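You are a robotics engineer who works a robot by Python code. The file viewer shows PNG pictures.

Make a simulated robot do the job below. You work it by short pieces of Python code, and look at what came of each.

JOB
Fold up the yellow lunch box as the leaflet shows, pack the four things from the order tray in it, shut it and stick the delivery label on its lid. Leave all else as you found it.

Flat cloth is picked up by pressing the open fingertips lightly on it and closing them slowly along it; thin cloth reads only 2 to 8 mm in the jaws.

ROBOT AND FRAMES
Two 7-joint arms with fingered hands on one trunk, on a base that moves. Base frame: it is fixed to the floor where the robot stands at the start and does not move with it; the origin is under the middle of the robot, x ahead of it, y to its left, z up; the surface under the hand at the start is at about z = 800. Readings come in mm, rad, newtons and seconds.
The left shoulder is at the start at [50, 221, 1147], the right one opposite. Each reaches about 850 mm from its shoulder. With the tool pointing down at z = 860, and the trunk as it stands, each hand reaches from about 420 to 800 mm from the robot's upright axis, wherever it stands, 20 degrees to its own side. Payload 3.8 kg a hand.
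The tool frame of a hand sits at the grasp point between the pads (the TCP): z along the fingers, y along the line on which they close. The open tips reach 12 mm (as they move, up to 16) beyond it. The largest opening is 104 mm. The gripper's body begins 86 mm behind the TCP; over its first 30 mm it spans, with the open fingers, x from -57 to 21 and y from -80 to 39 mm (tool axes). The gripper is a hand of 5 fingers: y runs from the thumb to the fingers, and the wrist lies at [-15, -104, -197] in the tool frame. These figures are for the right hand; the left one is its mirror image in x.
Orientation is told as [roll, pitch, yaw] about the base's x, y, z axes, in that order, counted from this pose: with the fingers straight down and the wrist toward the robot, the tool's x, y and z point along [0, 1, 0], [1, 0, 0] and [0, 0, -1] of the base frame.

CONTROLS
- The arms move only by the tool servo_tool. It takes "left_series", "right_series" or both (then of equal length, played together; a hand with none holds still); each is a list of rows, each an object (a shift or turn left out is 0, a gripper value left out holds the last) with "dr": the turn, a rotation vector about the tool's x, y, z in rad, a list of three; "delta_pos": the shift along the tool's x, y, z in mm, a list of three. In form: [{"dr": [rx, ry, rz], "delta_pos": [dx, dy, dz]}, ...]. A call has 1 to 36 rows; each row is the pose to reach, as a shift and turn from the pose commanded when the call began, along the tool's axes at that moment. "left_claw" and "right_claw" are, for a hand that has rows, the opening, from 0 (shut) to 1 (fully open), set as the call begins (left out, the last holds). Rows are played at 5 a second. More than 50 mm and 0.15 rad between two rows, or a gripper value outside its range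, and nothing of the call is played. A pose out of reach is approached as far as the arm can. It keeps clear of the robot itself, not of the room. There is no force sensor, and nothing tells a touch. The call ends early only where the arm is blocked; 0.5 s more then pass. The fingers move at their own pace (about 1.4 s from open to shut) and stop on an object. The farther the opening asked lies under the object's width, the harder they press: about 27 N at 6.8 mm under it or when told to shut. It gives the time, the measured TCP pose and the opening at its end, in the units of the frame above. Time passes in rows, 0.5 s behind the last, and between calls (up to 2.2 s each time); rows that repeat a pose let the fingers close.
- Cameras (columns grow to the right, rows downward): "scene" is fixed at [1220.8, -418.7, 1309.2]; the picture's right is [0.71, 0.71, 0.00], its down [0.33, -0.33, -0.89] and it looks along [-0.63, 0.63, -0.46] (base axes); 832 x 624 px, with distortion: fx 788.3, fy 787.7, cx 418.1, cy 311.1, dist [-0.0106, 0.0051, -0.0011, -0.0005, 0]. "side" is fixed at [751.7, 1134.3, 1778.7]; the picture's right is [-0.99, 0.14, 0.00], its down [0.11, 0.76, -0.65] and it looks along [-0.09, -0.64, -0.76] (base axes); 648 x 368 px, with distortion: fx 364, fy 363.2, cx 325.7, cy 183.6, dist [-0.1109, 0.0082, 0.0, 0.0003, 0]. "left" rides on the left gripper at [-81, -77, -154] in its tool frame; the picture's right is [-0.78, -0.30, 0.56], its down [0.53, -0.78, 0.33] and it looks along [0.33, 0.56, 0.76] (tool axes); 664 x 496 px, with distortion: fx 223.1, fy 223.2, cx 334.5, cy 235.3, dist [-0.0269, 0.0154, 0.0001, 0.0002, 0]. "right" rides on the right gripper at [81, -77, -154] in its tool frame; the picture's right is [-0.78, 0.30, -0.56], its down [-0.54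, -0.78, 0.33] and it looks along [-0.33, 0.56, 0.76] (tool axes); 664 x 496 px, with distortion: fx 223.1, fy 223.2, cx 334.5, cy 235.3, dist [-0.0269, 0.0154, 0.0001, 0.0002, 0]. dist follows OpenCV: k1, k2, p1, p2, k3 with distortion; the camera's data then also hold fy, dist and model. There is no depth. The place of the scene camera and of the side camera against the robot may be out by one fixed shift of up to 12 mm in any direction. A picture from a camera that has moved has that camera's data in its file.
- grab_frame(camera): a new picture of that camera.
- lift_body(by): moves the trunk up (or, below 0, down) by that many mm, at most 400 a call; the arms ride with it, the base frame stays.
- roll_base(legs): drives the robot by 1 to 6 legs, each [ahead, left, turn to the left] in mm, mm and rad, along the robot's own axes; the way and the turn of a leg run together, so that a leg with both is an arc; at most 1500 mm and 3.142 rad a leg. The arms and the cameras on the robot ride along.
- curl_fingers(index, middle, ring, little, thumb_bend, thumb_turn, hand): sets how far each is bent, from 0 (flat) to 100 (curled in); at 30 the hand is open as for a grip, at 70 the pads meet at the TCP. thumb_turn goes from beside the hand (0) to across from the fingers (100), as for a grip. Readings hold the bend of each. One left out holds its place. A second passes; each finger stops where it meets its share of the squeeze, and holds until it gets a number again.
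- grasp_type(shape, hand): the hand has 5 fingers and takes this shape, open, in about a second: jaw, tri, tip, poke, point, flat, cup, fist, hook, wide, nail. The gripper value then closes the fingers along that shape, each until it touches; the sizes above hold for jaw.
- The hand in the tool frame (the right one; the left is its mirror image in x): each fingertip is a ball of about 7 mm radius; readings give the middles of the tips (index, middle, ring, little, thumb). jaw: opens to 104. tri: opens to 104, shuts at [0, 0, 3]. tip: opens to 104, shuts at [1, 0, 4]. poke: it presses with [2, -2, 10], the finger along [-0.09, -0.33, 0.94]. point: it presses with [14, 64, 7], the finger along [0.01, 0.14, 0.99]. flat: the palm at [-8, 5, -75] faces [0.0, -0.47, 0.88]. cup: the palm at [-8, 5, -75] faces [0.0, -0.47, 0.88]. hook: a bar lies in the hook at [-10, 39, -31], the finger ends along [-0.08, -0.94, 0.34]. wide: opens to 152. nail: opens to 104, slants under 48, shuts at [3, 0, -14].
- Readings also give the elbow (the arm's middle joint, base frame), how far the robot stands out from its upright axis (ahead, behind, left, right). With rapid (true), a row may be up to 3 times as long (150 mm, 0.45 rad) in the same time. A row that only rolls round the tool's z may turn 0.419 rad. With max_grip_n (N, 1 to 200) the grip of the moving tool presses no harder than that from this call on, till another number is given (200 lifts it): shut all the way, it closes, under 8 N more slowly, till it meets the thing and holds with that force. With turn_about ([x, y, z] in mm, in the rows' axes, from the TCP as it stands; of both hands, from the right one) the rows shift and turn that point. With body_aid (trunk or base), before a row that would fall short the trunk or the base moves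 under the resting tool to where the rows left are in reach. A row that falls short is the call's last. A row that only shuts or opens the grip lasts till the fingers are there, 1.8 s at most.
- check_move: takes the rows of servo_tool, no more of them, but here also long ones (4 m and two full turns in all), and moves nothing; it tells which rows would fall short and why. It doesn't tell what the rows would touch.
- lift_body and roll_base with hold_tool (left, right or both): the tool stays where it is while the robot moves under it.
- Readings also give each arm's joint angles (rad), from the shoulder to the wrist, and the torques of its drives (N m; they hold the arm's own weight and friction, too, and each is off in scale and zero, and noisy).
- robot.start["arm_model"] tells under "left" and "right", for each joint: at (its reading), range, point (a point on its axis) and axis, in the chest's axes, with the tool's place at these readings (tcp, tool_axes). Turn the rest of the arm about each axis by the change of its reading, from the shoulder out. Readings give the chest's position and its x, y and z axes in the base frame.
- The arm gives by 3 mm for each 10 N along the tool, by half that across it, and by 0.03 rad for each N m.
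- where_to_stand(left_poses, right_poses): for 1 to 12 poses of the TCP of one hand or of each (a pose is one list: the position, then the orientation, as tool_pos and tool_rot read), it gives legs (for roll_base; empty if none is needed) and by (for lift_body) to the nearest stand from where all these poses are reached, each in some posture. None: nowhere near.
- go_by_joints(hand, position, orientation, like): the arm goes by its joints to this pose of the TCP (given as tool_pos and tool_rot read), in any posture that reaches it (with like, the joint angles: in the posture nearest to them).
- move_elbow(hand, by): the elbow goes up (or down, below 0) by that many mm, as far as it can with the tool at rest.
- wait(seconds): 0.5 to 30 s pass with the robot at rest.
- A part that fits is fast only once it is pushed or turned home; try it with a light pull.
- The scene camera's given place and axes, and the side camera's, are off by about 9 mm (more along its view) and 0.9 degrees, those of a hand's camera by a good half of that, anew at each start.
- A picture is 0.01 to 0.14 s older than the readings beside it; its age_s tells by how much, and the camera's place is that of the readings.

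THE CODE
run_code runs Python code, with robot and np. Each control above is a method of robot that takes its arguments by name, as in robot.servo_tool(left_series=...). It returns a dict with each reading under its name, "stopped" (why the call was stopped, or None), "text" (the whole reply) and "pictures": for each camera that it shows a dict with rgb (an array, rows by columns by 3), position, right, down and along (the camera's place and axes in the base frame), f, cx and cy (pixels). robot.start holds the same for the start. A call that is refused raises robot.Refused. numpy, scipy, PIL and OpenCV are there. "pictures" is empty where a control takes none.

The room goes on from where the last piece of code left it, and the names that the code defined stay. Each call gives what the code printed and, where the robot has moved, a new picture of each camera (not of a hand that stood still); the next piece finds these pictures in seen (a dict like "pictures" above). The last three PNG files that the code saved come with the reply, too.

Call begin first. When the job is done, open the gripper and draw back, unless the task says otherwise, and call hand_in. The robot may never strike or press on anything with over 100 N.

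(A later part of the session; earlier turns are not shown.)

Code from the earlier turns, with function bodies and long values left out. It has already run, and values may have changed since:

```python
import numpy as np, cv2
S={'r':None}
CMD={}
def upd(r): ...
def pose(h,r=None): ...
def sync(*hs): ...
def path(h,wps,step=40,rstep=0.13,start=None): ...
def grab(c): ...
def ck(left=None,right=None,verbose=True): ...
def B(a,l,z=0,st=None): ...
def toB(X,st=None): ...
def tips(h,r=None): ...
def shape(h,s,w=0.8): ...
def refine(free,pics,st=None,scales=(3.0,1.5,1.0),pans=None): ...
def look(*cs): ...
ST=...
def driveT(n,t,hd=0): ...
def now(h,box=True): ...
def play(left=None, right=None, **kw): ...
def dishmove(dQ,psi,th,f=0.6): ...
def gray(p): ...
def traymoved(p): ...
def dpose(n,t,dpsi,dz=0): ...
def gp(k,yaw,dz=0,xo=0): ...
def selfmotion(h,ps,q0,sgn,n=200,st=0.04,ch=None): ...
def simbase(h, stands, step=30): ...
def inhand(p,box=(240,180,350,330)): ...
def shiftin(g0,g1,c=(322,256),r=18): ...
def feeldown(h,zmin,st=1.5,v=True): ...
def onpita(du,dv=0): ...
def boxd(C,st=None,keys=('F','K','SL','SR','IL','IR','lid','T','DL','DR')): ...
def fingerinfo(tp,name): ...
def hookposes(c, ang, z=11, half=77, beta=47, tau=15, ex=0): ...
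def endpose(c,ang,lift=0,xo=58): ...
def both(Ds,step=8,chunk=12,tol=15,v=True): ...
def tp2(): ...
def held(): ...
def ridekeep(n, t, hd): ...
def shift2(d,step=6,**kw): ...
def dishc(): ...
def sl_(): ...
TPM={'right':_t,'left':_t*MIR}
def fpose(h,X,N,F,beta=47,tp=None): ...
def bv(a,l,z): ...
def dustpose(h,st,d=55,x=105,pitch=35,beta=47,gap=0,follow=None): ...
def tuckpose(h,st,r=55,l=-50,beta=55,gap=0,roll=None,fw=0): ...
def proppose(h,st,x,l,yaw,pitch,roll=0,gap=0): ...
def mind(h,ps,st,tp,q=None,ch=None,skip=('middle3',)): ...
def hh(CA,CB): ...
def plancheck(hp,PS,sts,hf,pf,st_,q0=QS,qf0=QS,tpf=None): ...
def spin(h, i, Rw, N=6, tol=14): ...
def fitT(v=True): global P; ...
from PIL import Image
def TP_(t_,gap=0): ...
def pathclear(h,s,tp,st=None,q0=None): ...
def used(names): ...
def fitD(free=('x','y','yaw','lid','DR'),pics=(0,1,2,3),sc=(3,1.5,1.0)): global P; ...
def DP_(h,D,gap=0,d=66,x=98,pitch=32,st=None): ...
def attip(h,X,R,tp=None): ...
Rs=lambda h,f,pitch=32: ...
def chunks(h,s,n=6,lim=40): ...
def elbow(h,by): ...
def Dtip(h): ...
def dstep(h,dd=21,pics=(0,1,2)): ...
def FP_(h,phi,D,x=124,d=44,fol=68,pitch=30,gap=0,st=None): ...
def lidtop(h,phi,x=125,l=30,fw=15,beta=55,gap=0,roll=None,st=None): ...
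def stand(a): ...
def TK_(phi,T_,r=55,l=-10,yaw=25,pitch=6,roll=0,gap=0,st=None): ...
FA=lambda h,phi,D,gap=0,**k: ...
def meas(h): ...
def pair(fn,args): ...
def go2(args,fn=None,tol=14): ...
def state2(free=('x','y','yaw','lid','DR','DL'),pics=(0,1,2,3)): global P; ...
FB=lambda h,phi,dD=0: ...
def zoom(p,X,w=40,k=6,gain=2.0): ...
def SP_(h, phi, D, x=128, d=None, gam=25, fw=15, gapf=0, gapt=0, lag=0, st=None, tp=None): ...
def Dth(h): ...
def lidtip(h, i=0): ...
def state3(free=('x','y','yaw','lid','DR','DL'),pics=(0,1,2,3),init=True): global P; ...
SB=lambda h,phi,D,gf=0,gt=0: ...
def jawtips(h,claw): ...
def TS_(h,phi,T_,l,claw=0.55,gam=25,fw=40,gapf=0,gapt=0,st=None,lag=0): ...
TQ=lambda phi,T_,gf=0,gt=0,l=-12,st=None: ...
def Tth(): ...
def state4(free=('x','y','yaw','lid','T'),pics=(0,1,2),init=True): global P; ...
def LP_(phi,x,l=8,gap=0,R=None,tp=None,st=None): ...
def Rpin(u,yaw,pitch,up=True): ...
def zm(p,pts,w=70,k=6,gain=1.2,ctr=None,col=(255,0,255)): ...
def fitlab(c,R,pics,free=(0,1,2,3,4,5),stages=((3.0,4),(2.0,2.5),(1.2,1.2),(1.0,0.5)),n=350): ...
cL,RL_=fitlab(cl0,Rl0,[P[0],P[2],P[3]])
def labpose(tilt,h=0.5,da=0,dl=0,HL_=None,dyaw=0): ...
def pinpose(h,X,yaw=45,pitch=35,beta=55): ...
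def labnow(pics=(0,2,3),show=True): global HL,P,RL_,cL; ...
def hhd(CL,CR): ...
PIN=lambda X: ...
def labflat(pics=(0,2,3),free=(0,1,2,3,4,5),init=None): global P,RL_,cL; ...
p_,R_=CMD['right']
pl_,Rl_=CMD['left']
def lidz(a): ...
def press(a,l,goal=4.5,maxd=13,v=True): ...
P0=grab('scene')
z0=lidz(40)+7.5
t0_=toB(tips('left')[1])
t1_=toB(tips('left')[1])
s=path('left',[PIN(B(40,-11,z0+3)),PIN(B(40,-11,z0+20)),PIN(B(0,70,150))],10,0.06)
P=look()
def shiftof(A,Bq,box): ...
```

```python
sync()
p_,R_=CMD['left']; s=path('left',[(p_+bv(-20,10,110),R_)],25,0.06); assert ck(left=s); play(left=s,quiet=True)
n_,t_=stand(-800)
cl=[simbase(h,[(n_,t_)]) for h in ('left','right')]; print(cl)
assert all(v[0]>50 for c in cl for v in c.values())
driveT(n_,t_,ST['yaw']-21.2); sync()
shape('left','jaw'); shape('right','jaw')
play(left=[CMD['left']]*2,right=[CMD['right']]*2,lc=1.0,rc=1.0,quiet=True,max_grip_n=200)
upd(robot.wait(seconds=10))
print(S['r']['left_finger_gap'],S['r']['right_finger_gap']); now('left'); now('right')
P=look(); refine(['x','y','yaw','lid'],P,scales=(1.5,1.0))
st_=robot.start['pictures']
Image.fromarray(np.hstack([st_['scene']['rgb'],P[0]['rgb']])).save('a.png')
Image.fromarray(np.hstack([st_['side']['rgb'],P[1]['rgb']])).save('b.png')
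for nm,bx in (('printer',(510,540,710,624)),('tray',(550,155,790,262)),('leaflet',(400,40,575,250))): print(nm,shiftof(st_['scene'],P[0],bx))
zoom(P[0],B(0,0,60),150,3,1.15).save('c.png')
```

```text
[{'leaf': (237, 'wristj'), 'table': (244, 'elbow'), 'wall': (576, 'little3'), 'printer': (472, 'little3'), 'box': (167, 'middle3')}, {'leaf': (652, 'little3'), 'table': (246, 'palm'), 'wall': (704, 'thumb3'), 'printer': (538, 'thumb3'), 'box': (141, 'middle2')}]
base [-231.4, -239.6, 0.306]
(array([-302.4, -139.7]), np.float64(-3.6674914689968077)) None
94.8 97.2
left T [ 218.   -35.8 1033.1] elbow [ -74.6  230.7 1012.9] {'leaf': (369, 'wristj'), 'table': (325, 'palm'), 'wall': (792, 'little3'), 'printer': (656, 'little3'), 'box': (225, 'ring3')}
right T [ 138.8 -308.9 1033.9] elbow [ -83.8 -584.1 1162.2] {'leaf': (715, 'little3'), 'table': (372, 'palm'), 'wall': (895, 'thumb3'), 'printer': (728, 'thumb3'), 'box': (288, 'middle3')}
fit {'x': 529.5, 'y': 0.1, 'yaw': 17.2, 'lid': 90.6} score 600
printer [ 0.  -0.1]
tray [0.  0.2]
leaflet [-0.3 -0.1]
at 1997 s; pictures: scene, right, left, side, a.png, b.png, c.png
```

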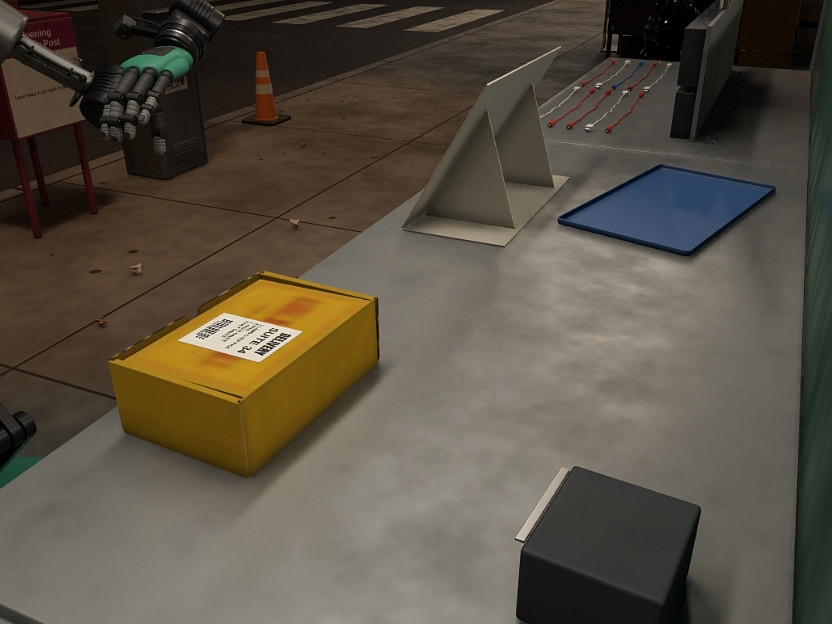

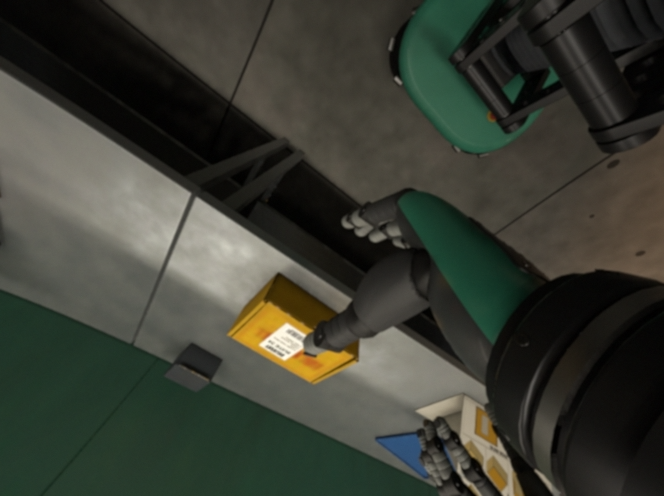

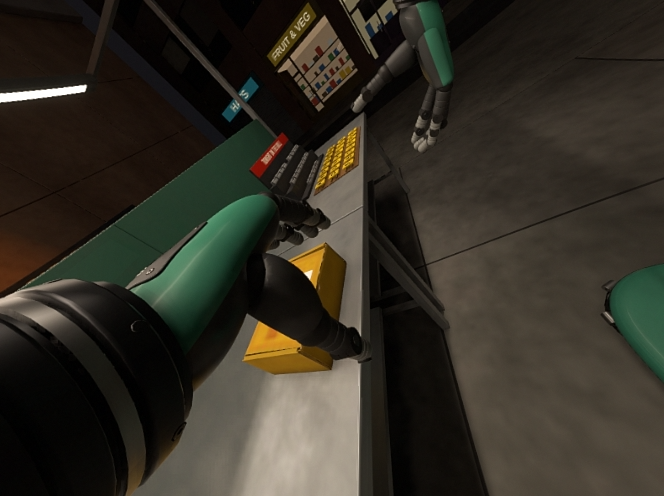

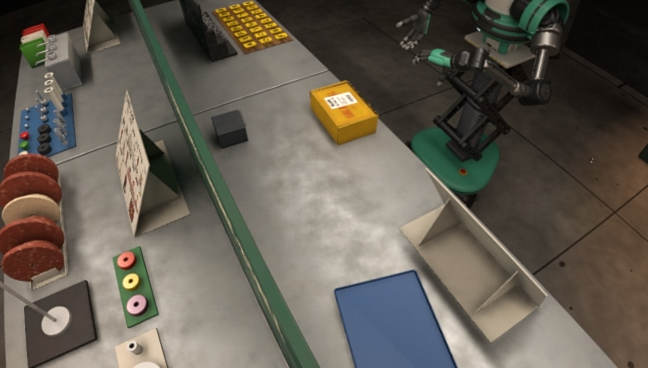

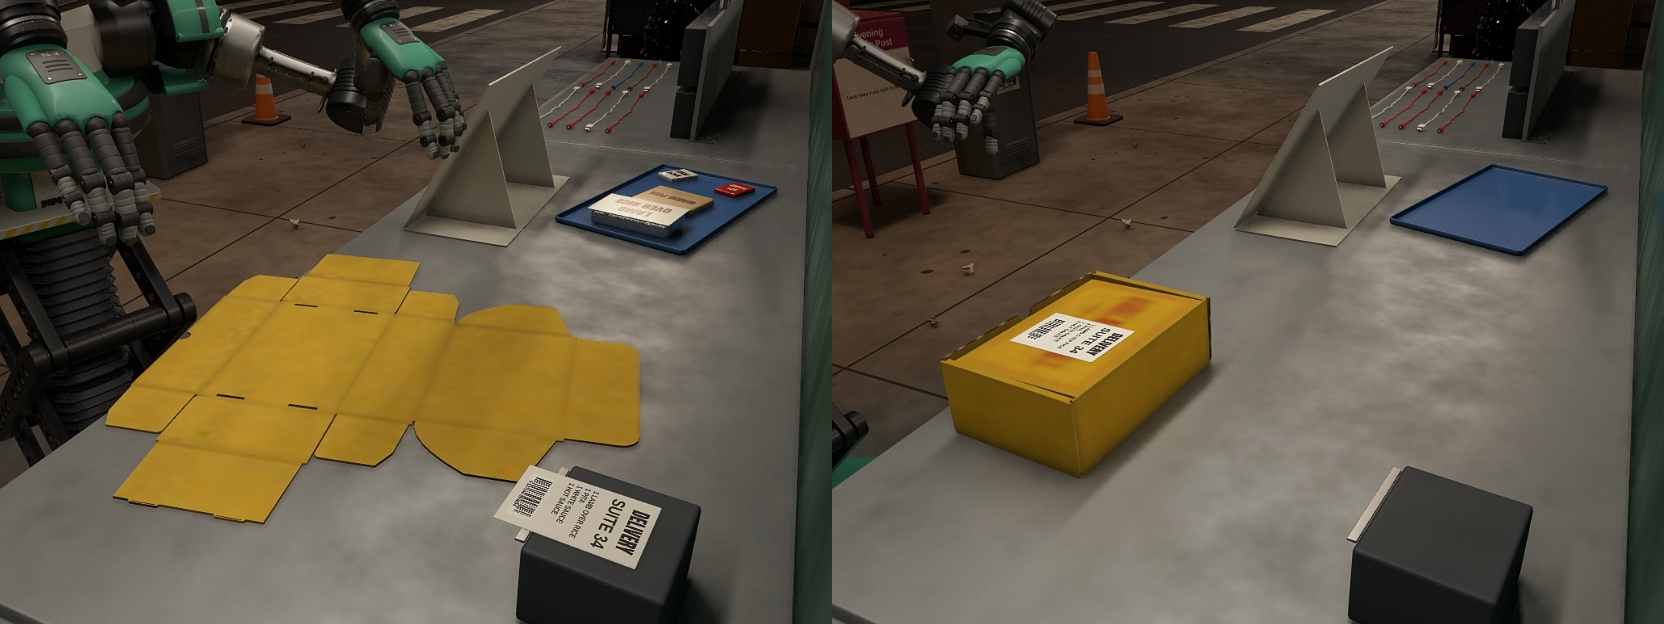

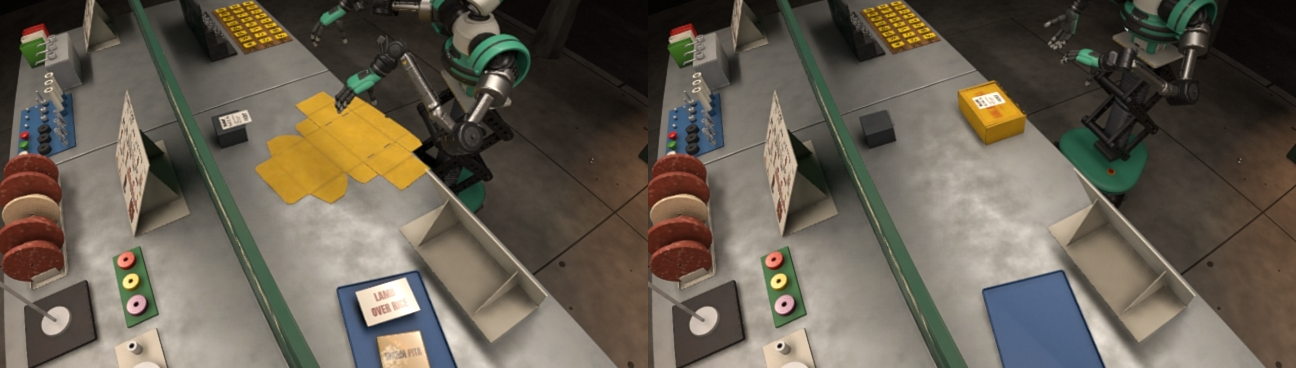

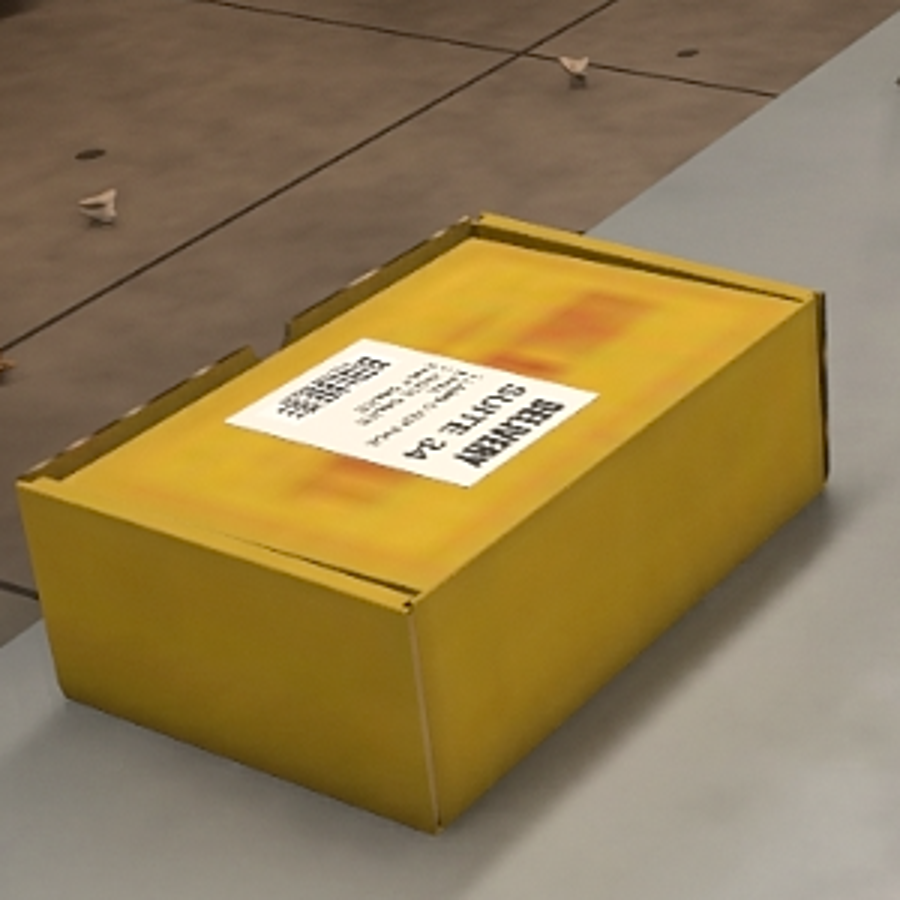

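Request:
hand_in()

```text
Handed in.
```

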